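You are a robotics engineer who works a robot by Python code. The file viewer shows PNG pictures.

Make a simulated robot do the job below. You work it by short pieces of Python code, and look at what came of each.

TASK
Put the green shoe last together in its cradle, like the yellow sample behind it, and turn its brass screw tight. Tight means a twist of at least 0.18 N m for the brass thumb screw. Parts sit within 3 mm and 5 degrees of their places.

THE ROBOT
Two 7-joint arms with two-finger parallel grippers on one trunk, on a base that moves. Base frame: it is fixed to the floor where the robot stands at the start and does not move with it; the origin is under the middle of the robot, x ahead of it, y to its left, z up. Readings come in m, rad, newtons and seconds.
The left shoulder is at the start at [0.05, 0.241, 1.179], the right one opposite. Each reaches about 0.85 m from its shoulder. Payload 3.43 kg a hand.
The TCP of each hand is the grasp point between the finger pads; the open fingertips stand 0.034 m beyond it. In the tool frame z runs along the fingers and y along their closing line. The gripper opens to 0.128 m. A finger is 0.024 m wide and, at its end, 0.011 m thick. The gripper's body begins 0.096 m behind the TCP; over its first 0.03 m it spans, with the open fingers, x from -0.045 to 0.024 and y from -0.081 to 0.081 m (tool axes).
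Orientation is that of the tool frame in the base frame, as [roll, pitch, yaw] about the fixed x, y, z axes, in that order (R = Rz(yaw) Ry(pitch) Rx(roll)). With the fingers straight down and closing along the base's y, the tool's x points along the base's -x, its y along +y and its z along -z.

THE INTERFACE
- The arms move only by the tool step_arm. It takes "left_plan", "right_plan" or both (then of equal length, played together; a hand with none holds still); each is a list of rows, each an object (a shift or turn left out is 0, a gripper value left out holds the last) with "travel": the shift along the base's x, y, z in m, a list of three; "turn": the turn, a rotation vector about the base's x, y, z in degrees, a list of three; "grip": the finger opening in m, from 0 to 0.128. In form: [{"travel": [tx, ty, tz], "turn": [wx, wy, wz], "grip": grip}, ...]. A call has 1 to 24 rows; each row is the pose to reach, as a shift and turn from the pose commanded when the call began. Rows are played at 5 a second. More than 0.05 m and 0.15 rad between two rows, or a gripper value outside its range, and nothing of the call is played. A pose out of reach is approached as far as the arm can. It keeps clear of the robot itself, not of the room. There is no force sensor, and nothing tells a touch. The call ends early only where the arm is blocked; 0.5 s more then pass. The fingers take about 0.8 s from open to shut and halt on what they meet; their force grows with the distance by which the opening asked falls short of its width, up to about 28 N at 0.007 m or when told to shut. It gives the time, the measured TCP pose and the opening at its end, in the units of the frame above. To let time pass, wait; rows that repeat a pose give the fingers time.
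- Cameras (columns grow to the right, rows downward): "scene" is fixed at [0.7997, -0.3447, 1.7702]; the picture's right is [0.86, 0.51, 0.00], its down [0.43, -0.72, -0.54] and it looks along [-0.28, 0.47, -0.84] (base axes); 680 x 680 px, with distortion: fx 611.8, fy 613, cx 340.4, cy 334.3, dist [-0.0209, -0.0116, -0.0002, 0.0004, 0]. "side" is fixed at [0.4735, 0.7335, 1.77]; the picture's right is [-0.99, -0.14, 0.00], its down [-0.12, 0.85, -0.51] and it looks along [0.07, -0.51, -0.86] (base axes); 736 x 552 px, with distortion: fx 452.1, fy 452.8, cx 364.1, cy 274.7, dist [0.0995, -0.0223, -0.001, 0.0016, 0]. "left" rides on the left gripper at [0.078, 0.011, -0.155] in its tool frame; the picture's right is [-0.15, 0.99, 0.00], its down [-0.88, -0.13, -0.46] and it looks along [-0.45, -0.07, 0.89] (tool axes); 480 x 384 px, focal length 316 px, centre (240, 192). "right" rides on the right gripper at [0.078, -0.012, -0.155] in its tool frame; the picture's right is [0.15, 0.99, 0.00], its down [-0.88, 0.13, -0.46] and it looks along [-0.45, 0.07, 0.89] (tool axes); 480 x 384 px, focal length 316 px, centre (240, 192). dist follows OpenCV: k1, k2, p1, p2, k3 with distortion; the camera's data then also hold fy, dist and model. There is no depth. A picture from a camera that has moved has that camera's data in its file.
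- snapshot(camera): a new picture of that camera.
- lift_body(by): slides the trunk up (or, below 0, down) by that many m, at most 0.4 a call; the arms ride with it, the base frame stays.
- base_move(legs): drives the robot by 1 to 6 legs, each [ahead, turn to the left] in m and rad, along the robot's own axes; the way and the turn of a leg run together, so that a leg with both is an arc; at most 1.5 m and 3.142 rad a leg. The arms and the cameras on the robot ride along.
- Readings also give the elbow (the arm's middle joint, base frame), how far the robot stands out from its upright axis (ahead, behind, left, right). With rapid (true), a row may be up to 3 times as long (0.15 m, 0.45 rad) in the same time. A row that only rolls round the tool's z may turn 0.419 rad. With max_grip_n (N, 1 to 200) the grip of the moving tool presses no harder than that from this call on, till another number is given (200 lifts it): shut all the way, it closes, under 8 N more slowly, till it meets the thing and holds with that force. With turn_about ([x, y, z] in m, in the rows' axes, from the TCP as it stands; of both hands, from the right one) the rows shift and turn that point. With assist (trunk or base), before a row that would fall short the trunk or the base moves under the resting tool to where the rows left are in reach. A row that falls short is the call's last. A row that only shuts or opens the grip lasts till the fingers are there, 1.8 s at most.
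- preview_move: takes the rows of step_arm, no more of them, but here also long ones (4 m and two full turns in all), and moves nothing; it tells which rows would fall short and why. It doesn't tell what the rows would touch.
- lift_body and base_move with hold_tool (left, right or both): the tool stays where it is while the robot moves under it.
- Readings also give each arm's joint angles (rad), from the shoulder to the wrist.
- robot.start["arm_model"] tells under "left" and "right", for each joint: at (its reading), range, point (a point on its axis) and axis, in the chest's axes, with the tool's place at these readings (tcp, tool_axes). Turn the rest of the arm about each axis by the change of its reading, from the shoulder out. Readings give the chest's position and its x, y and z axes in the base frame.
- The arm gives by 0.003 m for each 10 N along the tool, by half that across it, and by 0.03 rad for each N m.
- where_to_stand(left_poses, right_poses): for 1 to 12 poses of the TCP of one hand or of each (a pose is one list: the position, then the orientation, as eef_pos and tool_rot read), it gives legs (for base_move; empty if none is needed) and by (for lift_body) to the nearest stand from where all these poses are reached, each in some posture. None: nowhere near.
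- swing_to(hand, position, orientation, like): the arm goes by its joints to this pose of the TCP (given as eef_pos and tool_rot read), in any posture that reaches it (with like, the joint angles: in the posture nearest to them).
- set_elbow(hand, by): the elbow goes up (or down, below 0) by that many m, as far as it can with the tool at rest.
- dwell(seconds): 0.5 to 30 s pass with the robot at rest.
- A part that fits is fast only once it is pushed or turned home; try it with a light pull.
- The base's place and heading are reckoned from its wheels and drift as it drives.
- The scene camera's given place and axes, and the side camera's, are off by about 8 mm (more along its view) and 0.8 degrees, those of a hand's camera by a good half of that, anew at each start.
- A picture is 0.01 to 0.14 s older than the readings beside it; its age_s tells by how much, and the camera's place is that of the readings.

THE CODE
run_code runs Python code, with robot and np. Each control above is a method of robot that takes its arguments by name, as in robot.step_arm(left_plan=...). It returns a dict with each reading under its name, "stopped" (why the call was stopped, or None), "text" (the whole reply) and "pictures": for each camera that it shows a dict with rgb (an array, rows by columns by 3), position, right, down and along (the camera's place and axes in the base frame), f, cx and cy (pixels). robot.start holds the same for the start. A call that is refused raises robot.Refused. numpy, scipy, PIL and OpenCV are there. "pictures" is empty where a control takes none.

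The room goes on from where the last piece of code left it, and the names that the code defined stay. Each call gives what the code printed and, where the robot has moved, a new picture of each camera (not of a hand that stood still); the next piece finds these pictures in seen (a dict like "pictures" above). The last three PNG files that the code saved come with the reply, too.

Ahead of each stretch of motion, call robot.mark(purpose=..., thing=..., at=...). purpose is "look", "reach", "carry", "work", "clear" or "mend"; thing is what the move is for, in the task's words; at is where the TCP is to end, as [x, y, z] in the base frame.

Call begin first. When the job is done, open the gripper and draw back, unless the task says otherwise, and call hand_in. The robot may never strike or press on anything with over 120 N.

Request:
begin()

```text
The code runs in /workdir/runs/start0.
time: 0.0
left_eef_pos: [0.2631, 0.2632, 1.1681]
left_tool_rot: [-3.14, 0.001, 3.141]
left_gripper_width: 0.128
left_joint angles: [0.051, 2.222, 0.609, 2.208, -0.674, 1.609, -2.29]
left_elbow: [0.0566, 0.4789, 1.373]
right_eef_pos: [0.3051, -0.0144, 1.1293]
right_tool_rot: [3.141, 0.0, -3.14]
right_gripper_width: 0.1279
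right_joint angles: [1.778, 0.211, -1.136, 1.894, -1.204, 1.944, -1.344]
right_elbow: [0.3524, -0.2894, 1.2492]
trunk travel left (down, up): [-0.35, 0.051]
robot x, y, heading: [-0.0019, -0.0003, 0.002]
stands out: [0.411, 0.28, 0.554, 0.349]
chest position: [0.0004, -0.0008, 1.1795]
chest axes: [[1.0, 0.0, 0.0], [0.0, 1.0, 0.0], [0.0, 0.0, 1.0]]
at 0 s; pictures: scene, right, left, side
```

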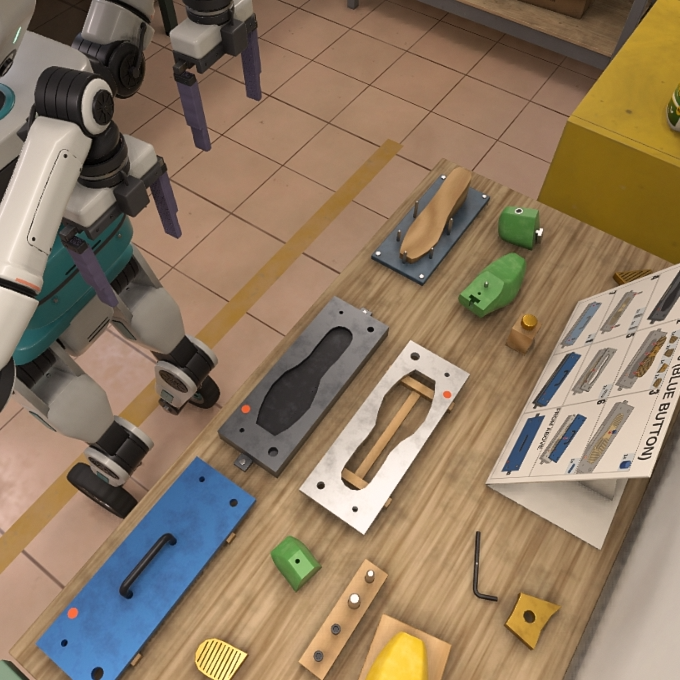

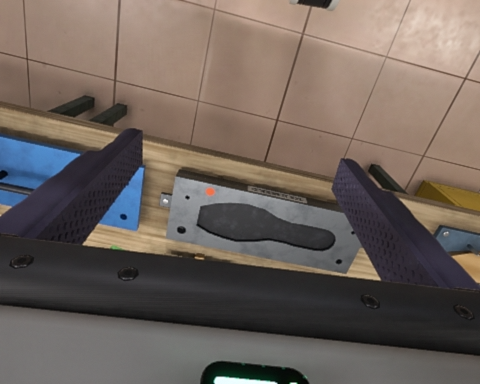

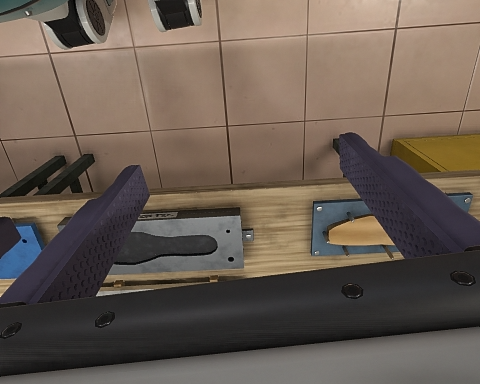

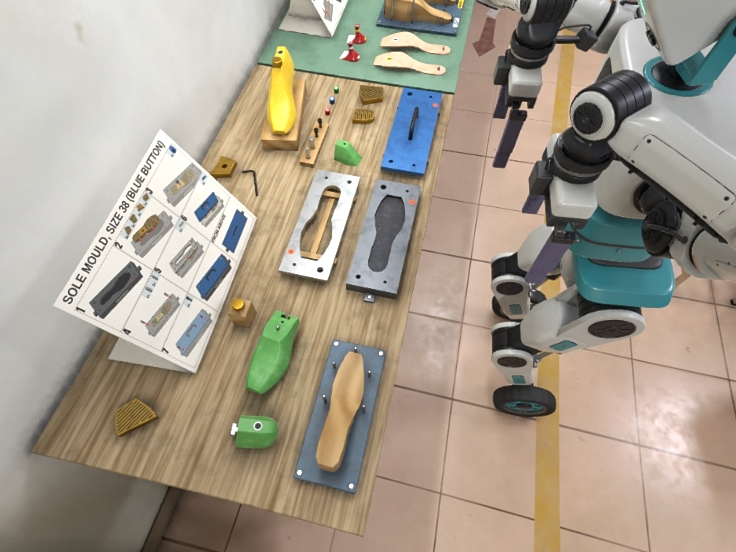

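```python
from PIL import Image
import cv2, json
P=robot.start['pictures']
for k,v in P.items():
    print(k,{a:(b if a!='rgb' else b.shape) for a,b in v.items()})
print({k:v for k,v in robot.start.items() if k not in('pictures','text')})
def crop(rgb,x0,y0,x1,y1,s,name):
    im=Image.fromarray(rgb[y0:y1,x0:x1]).resize(((x1-x0)*s,(y1-y0)*s),Image.BICUBIC); im.save(name)
crop(P['scene']['rgb'],360,150,570,370,5,'a.png')
crop(P['side']['rgb'],210,290,400,500,5,'b.png')
crop(P['side']['rgb'],240,30,400,190,6,'c.png')
```

```text
scene {'position': array([ 0.7997, -0.3447,  1.7702]), 'right': array([0.8609, 0.5089, 0.    ]), 'down': array([ 0.4273, -0.7229, -0.543 ]), 'along': array([-0.2763,  0.4674, -0.8398]), 'f': 611.8, 'cx': 340.4, 'cy': 334.3, 'fy': 613.0, 'dist': array([-0.0209, -0.0116, -0.0002,  0.0004,  0.    ]), 'model': 'radial', 'age_s': 0.044, 'rgb': (680, 680, 3)}
right {'position': array([ 0.2261, -0.0272,  1.2847]), 'right': array([-1.466e-01,  9.892e-01,  5.000e-04]), 'down': array([0.8811, 0.1303, 0.4545]), 'along': array([ 0.4495,  0.067 , -0.8907]), 'f': 315.6, 'cx': 240.0, 'cy': 192.0, 'age_s': 0.049, 'rgb': (384, 480, 3)}
left {'position': array([0.1859, 0.2748, 1.3208]), 'right': array([ 1.452e-01,  9.894e-01, -8.000e-04]), 'down': array([ 0.8803, -0.1288,  0.4566]), 'along': array([ 0.4517, -0.0669, -0.8896]), 'f': 315.6, 'cx': 240.0, 'cy': 192.0, 'age_s': 0.049, 'rgb': (384, 480, 3)}
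side {'position': array([0.4735, 0.7335, 1.77  ]), 'right': array([-0.9907, -0.1361,  0.    ]), 'down': array([-0.1168,  0.8504, -0.513 ]), 'along': array([ 0.0698, -0.5083, -0.8584]), 'f': 452.1, 'cx': 364.1, 'cy': 274.7, 'fy': 452.8, 'dist': array([ 0.0995, -0.0223, -0.001 ,  0.0016,  0.    ]), 'model': 'radial', 'age_s': 0.02, 'rgb': (552, 736, 3)}
{'stopped': None, 'time': 0.0, 'left_eef_pos': [0.2631, 0.2632, 1.1681], 'left_tool_rot': [-3.14, 0.001, 3.141], 'left_gripper_width': 0.128, 'left_joint angles': [0.051, 2.222, 0.609, 2.208, -0.674, 1.609, -2.29], 'left_elbow': [0.0566, 0.4789, 1.373], 'right_eef_pos': [0.3051, -0.0144, 1.1293], 'right_tool_rot': [3.141, 0.0, -3.14], 'right_gripper_width': 0.1279, 'right_joint angles': [1.778, 0.211, -1.136, 1.894, -1.204, 1.944, -1.344], 'right_elbow': [0.3524, -0.2894, 1.2492], 'trunk travel left (down, up)': [-0.35, 0.051], 'robot x, y, heading': [-0.0019, -0.0003, 0.002], 'stands out': [0.411, 0.28, 0.554, 0.349], 'chest position': [0.0004, -0.0008, 1.1795], 'chest axes': [[1.0, 0.0, 0.0], [0.0, 1.0, 0.0], [0.0, 0.0, 1.0]], 'arm_model': {'left': {'at': [0.04992, 2.22215, 0.60842, 2.20802, -0.67387, 1.60832, -2.29022], 'range': [[-1.15192, 2.96706], [-0.40143, 2.56563], [-2.56563, 2.56563], [0.03491, 2.51327], [-2.86234, 2.86234], [-2.00713, 2.00713], [-3.00197, 3.00197]], 'point': [[0.05, 0.1767, 0.0], [0.05, 0.2411, 0.0], [0.0472, 0.3151, 0.0563], [0.0565, 0.4807, 0.1976], [0.1288, 0.4172, 0.2168], [0.2631, 0.2639, 0.2245], [0.2631, 0.2639, 0.1695]], 'axis': [[0.0, -1.0, 0.0], [0.9988, 0.0, 0.05], [0.0303, -0.7952, -0.6055], [0.6034, 0.4975, -0.6232], [-0.6585, 0.7517, -0.0375], [0.7522, 0.659, 0.0004], [-0.0003, -0.0003, 1.0]], 'slides': [False, False, False, False, False, False, False], 'tcp': [0.2632, 0.264, -0.0115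], 'tool_axes': [[-1.0, 0.0, -0.0003], [0.0, 1.0, 0.0003], [0.0003, 0.0003, -1.0]]}, 'right': {'at': [1.77779, 0.21031, -1.13569, 1.89368, -1.20358, 1.94342, -1.34321], 'range': [[-1.15192, 2.96706], [-0.40143, 2.56563], [-2.56563, 2.56563], [0.03491, 2.51327], [-2.86234, 2.86234], [-2.00713, 2.00713], [-3.00197, 3.00197]], 'point': [[0.05, -0.1768, 0.0], [0.05, -0.2412, 0.0], [0.139, -0.2606, 0.0187], [0.3487, -0.2882, 0.0713], [0.3473, -0.1994, 0.113], [0.3044, -0.0143, 0.1873], [0.3044, -0.0143, 0.1323]], 'axis': [[0.0, -1.0, 0.0], [0.2055, 0.0, -0.9787], [0.9571, -0.2088, 0.201], [-0.2725, -0.4123, 0.8693], [-0.2102, 0.9072, 0.3644], [-0.9742, -0.2258, 0.0004], [-0.0005, 0.0001, -1.0]], 'slides': [False, False, False, False, False, False, False], 'tcp': [0.3043, -0.0143, -0.0487], 'tool_axes': [[-1.0, -0.0002, 0.0005], [-0.0002, 1.0, 0.0001], [-0.0005, 0.0001, -1.0]]}}}
at 0 s; pictures: a.png, b.png, c.png
```

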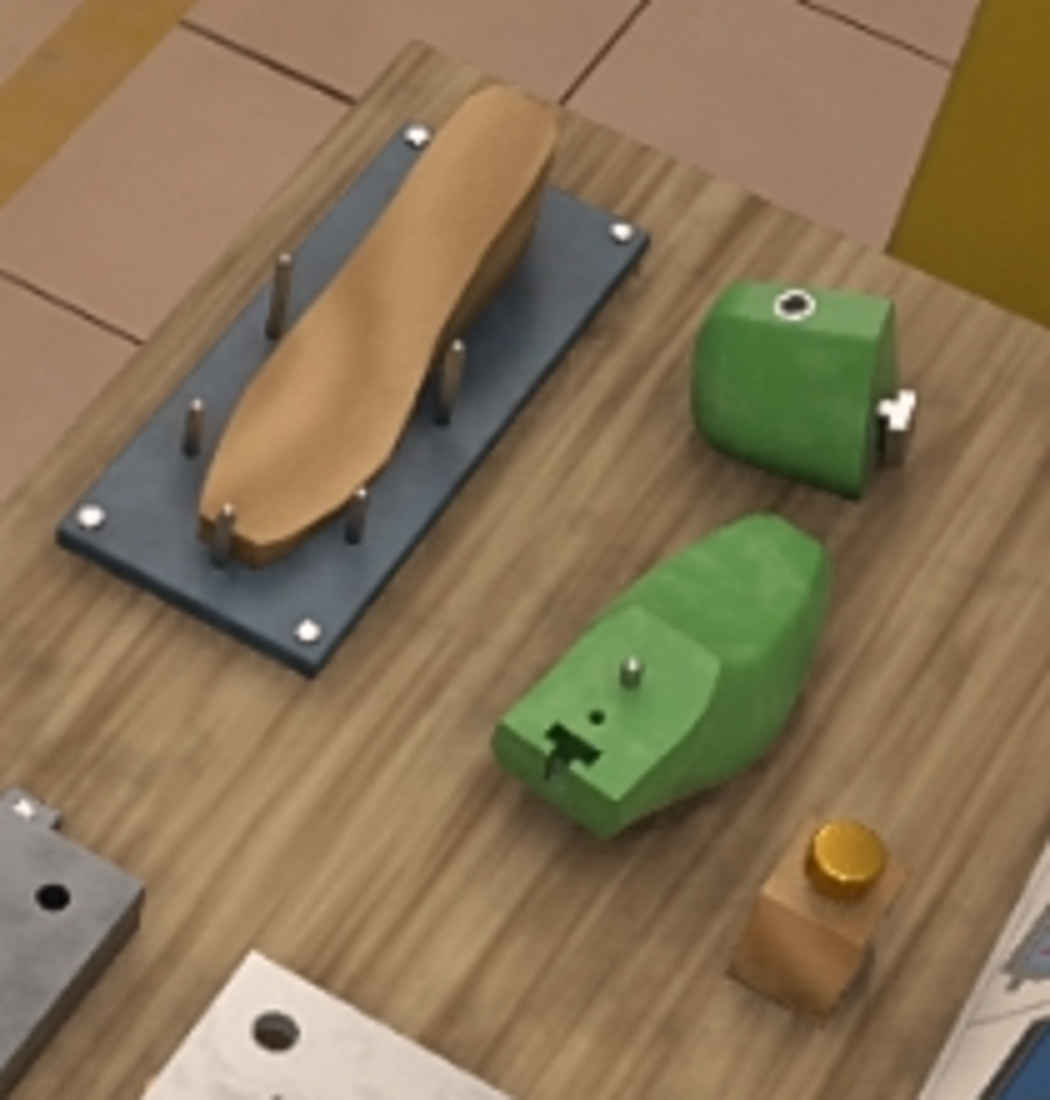

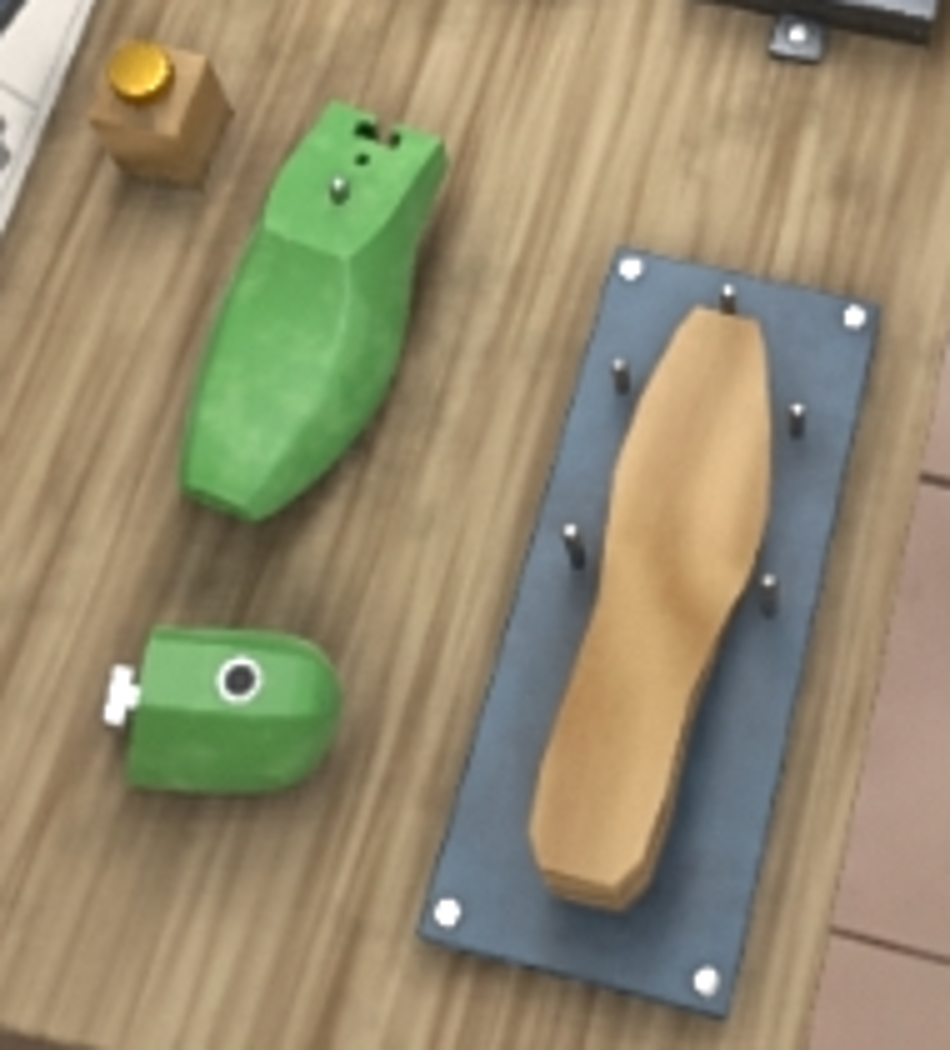

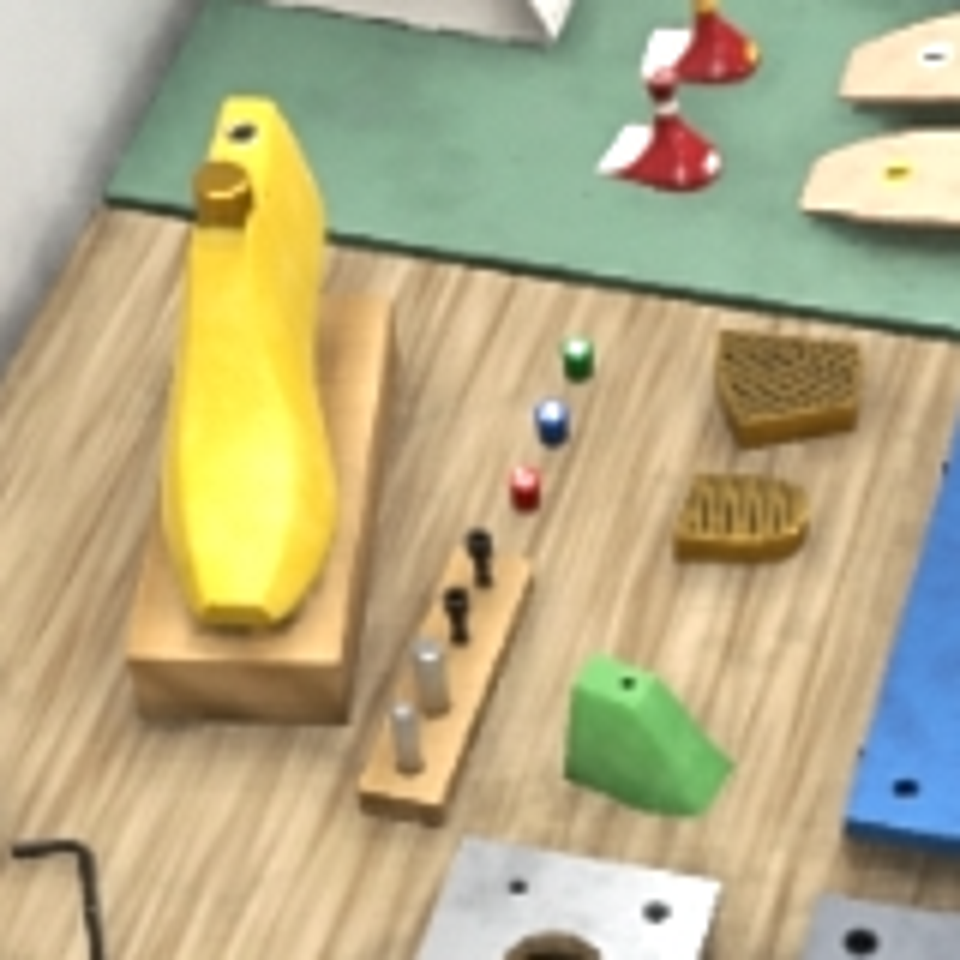

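```python
crop(P['scene']['rgb'],250,515,340,605,10,'a.png')
crop(P['side']['rgb'],320,125,380,185,14,'b.png')
crop(P['scene']['rgb'],450,190,560,330,8,'c.png')
```

```text
at 0 s; pictures: a.png, b.png, c.png
```

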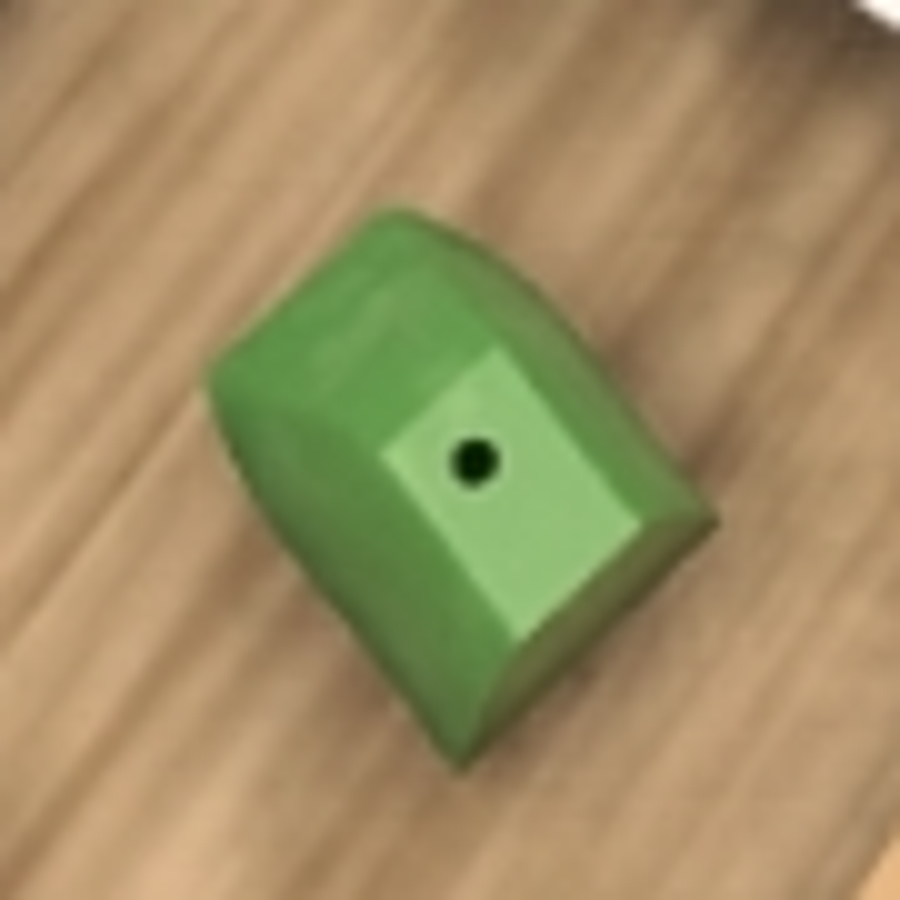

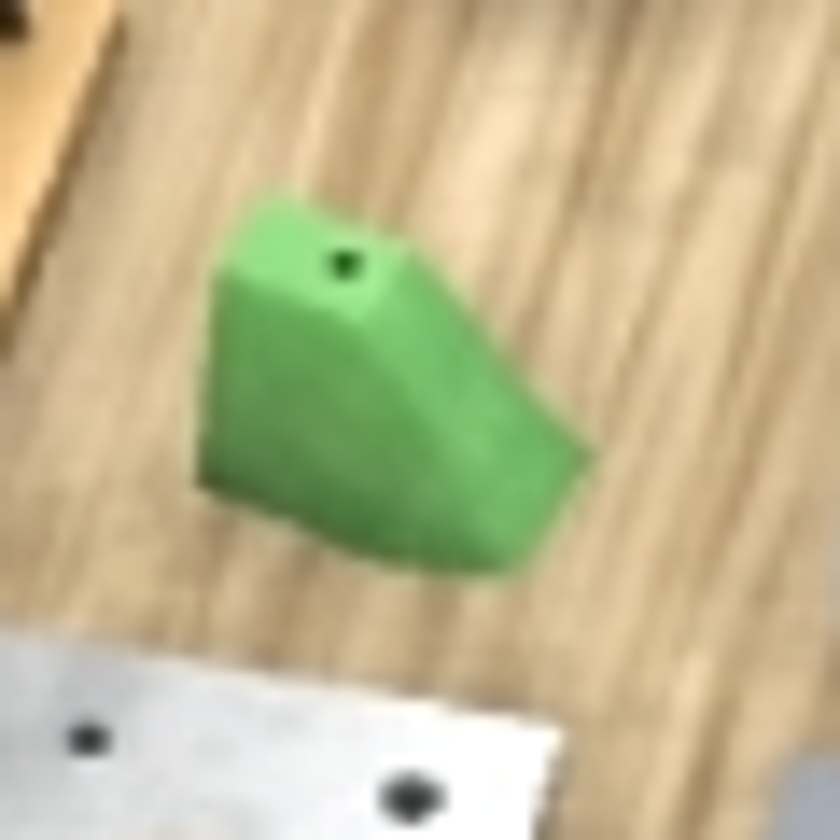

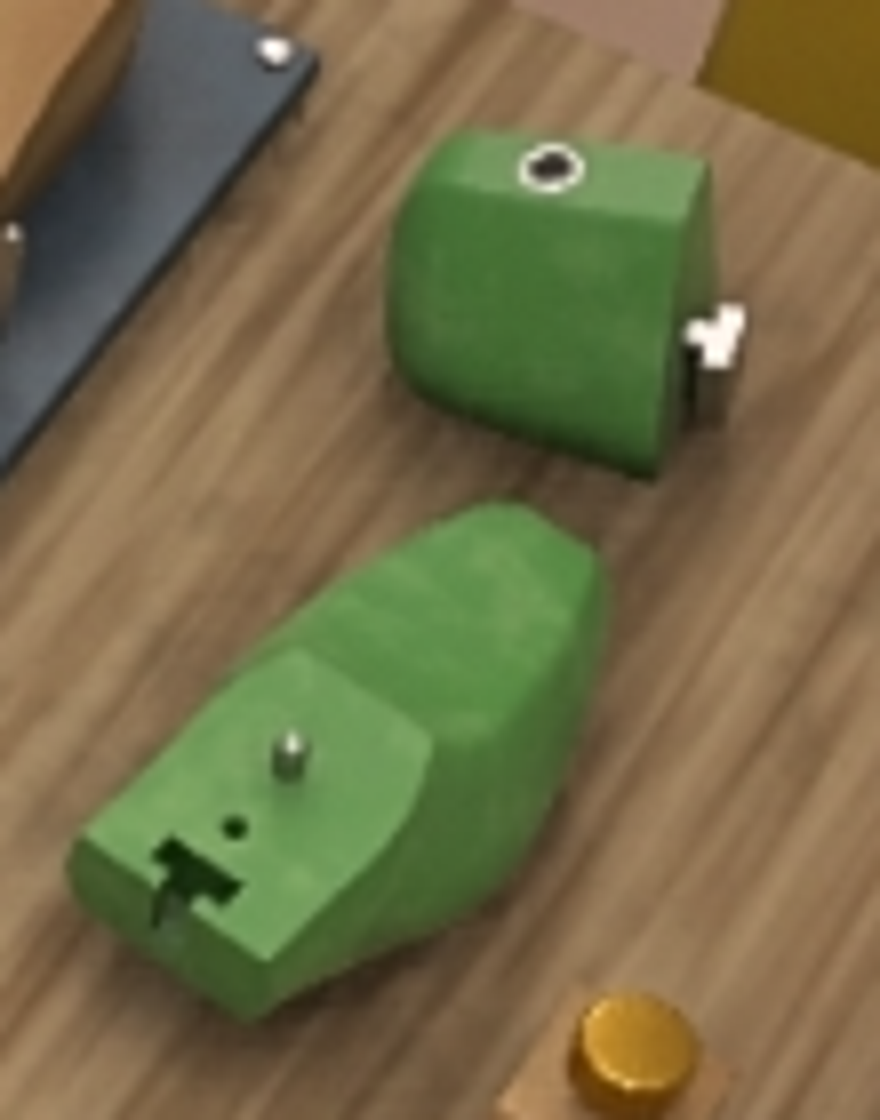

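```python
from scipy.spatial.transform import Rotation as Rot
from scipy.optimize import least_squares
class Cam:
    def __init__(s,d):
        s.p=np.array(d['position'],float)
        R=np.array([d['right'],d['down'],d['along']],float).T
        U,_,Vt=np.linalg.svd(R); s.R=U@Vt
        s.fx=d['f']; s.fy=d.get('fy',d['f']); s.cx=d['cx']; s.cy=d['cy']
        s.dist=np.array(d.get('dist',np.zeros(5)),float)
        s.rgb=d['rgb']
    def K(s): return np.array([[s.fx,0,s.cx],[0,s.fy,s.cy],[0,0,1.]])
    def proj(s,X):
        X=np.atleast_2d(np.array(X,float)); q=(X-s.p)@s.R
        x=q[:,0]/q[:,2]; y=q[:,1]/q[:,2]; r2=x*x+y*y
        k1,k2,p1,p2,k3=s.dist
        f=1+k1*r2+k2*r2**2+k3*r2**3
        xd=x*f+2*p1*x*y+p2*(r2+2*x*x); yd=y*f+p1*(r2+2*y*y)+2*p2*x*y
        return np.stack([s.fx*xd+s.cx,s.fy*yd+s.cy],1)
    def ray(s,uv):
        u=cv2.undistortPoints(np.array(uv,float).reshape(-1,1,2),s.K(),s.dist).reshape(-1,2)
        d=np.c_[u,np.ones(len(u))]@s.R.T
        return (d/np.linalg.norm(d,axis=1,keepdims=True))
    def onz(s,uv,z):
        d=s.ray(uv); return s.p+d*((z-s.p[2])/d[:,2])[:,None]
def tri(obs):
    A=np.zeros((3,3)); b=np.zeros(3)
    for c,uv in obs:
        d=c.ray(uv)[0]; M=np.eye(3)-np.outer(d,d); A+=M; b+=M@c.p
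    X=np.linalg.solve(A,b)
    return X,[np.round(c.proj(X)[0]-np.array(uv),2) for c,uv in obs]
def cp(x0,y0,s,X,Y): return (x0+(X+.5)/s-.5,y0+(Y+.5)/s-.5)
sc=Cam(P['scene']); sd=Cam(P['side']); L0=Cam(P['left']); R0=Cam(P['right'])
A=lambda X,Y:cp(360,150,5,X,Y); B=lambda X,Y:cp(210,290,5,X,Y)
pairs={'scr+-':(A(308,631),B(630,268)),'scr--':(A(91,517),B(855,316)),'scr++':(A(621,231),B(447,912)),'scr-+':(A(417,135),B(706,980)),
'pin_toe':(A(227,510),B(728,290)),'pin1+':(A(361,494),B(620,364)),'pin1-':(A(196,404),B(797,409)),'pin2+':(A(457,345),B(570,530)),'pin2-':(A(285,259),B(769,580)),
'thimble':(A(794,304),B(239,679)),'tkey':(A(899,410),B(120,695)),'dowel':(A(631,665),B(338,185)),'hole':(A(597,717),B(362,159)),
'screw':(A(848,856),B(139,70)),'fp_back+':(A(617,798),B(333,101)),'fp_back-':(A(501,722),B(441,139)),'fp_front+':(A(720,660),B(266,230)),'fp_front-':(A(637,603),B(348,257)),
'cone_hole':(cp(250,515,10,474,462),cp(320,125,14,344,264))}
for k,(a,b) in pairs.items():
    X,e=tri([(sc,a),(sd,b)]); print(k,np.round(X,4),e)
```

```text
scr+- [0.5741 0.3644 0.8497] [array([6.56, 1.16]), array([ 5.75, -1.  ])]
scr-- [0.4752 0.3719 0.8483] [array([6.13, 1.48]), array([ 5.62, -1.18])]
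scr++ [0.5951 0.6226 0.8525] [array([7.47, 0.56]), array([ 8.37, -1.63])]
scr-+ [0.4968 0.6315 0.8507] [array([7.25, 1.05]), array([ 8.43, -1.78])]
pin_toe [0.5286 0.3794 0.8774] [array([6.44, 1.31]), array([ 5.85, -1.12])]
pin1+ [0.5681 0.4161 0.8739] [array([6.55, 1.07]), array([ 6.06, -1.06])]
pin1- [0.4929 0.4244 0.8736] [array([6.59, 1.42]), array([ 6.32, -1.28])]
pin2+ [0.5727 0.4902 0.8911] [array([7.09, 0.95]), array([ 7.06, -1.24])]
pin2- [0.4937 0.498  0.8896] [array([6.79, 1.3 ]), array([ 7.01, -1.4 ])]
thimble [0.6802 0.5638 0.9071] [array([7.49, 0.2 ]), array([ 7.9, -1.2])]
tkey [0.7317 0.5683 0.8721] [array([7.52, 0.02]), array([ 7.84, -1.12])]
dowel [0.6938 0.3675 0.9057] [array([6.91, 0.65]), array([ 5.93, -0.66])]
hole [0.6904 0.3493 0.8934] [array([6.57, 0.69]), array([ 5.53, -0.63])]
screw [0.7896 0.3281 0.9076] [array([6.83, 0.38]), array([ 5.53, -0.31])]
fp_back+ [0.7101 0.3228 0.8899] [array([6.56, 0.68]), array([ 5.36, -0.55])]
fp_back- [0.6608 0.3333 0.8882] [array([6.36, 0.83]), array([ 5.31, -0.68])]
fp_front+ [0.7195 0.3895 0.9016] [array([6.76, 0.48]), array([ 5.89, -0.6 ])]
fp_front- [0.6835 0.397  0.9027] [array([6.49, 0.59]), array([ 5.74, -0.68])]
cone_hole [ 0.6521 -0.2036  0.8801] [array([4.02, 1.09]), array([ 2.08, -0.44])]
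at 0 s; pictures: none, as the robot has not moved
```

```python
crop(P['left']['rgb'],0,0,480,300,3,'a.png')
crop(P['right']['rgb'],0,0,480,300,3,'b.png')
crop(P['side']['rgb'],400,0,736,552,3,'c.png')
```

```text
at 0 s; pictures: a.png, b.png, c.png
```

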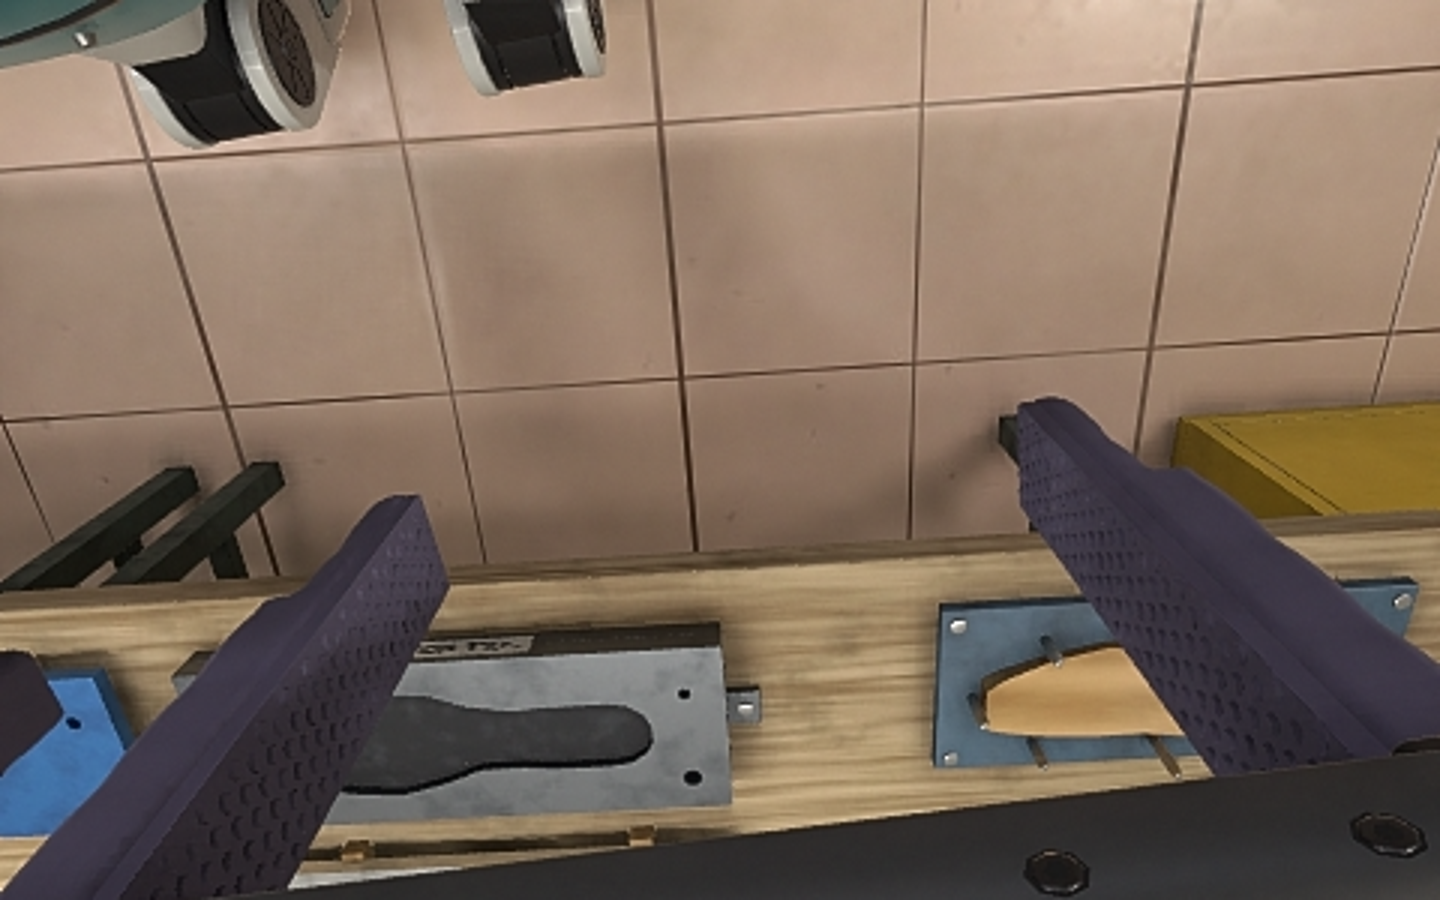

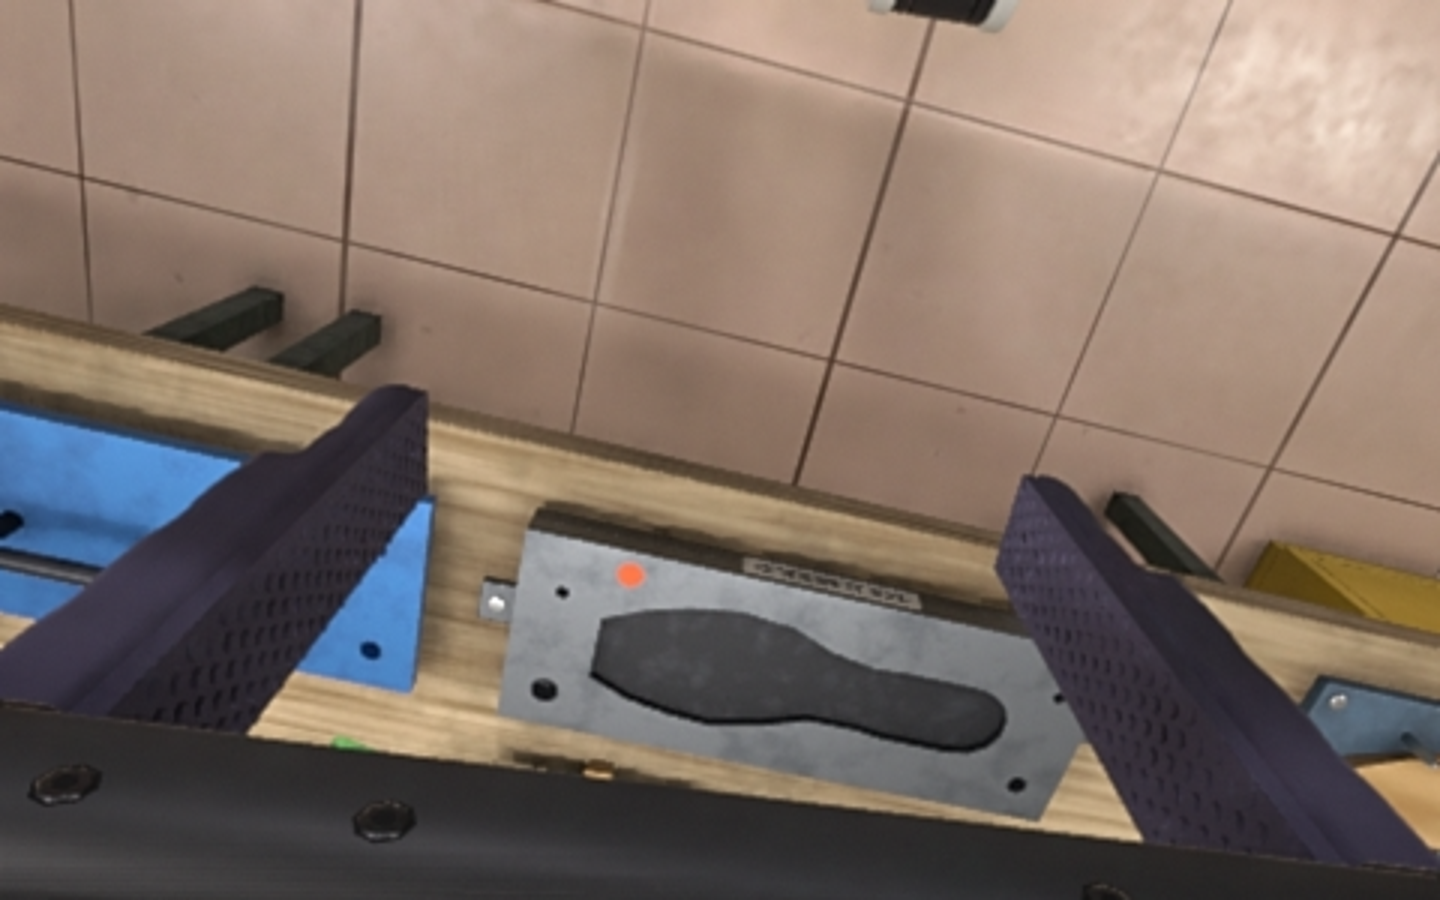

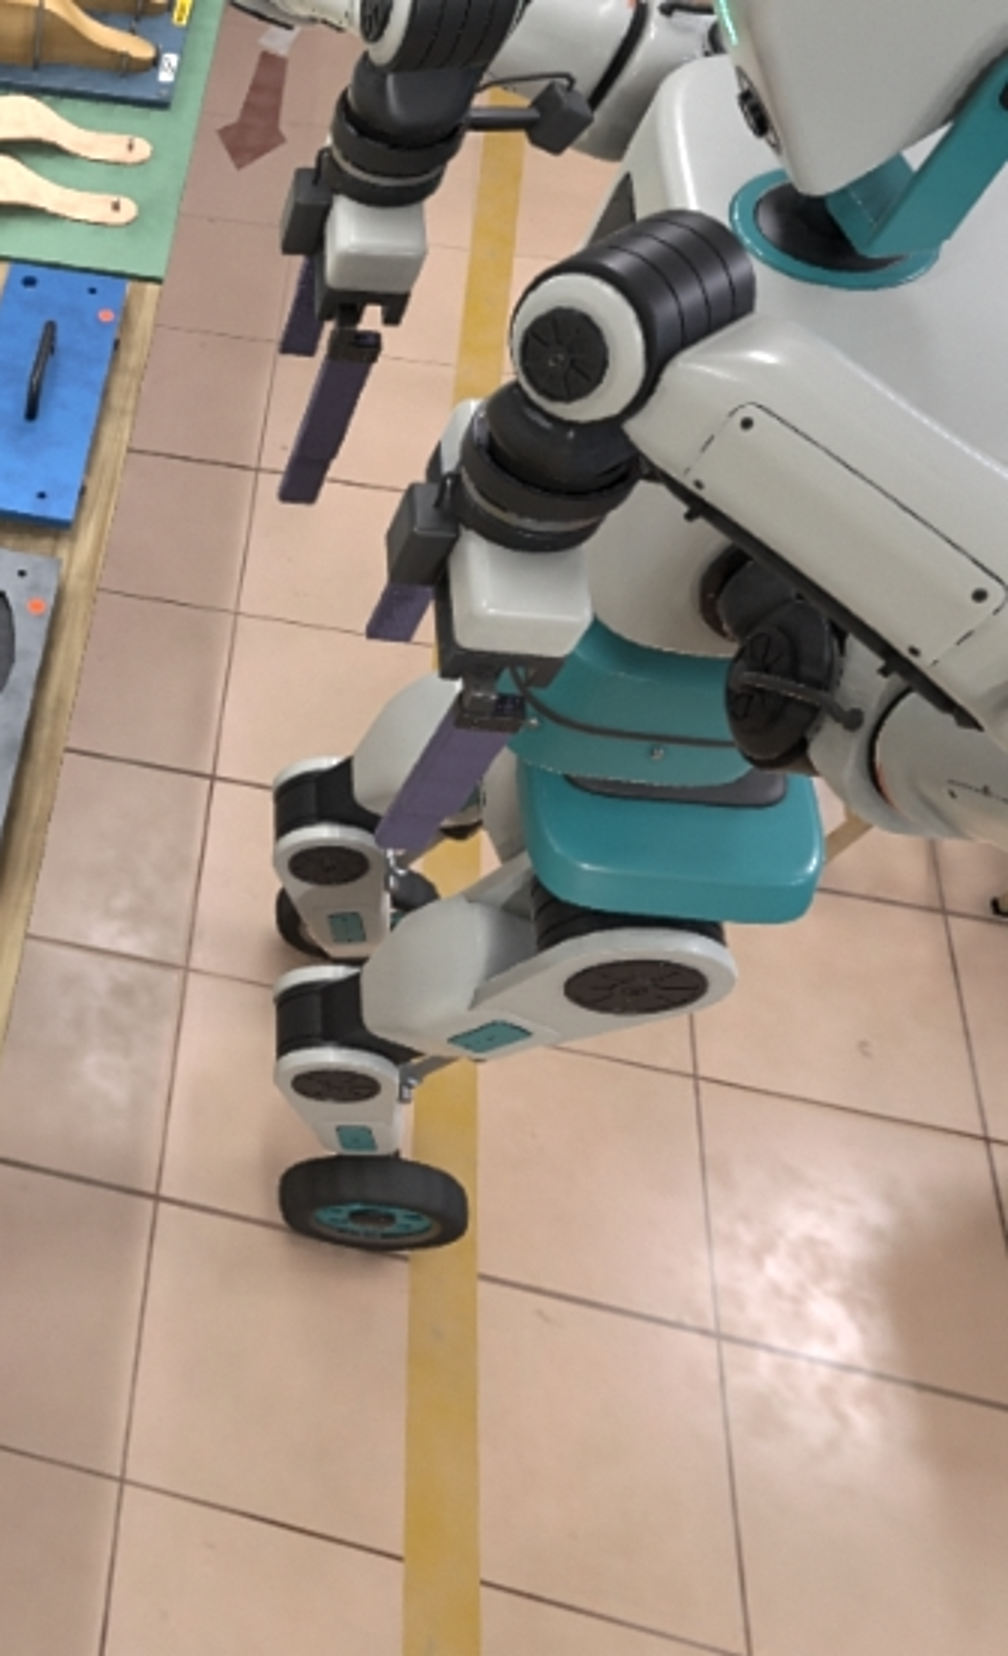

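```python
crop(P['scene']['rgb'],0,0,340,340,4,'a.png')
crop(P['scene']['rgb'],170,280,500,600,4,'b.png')
crop(P['side']['rgb'],260,70,460,320,5,'c.png')
```

```text
at 0 s; pictures: a.png, b.png, c.png
```

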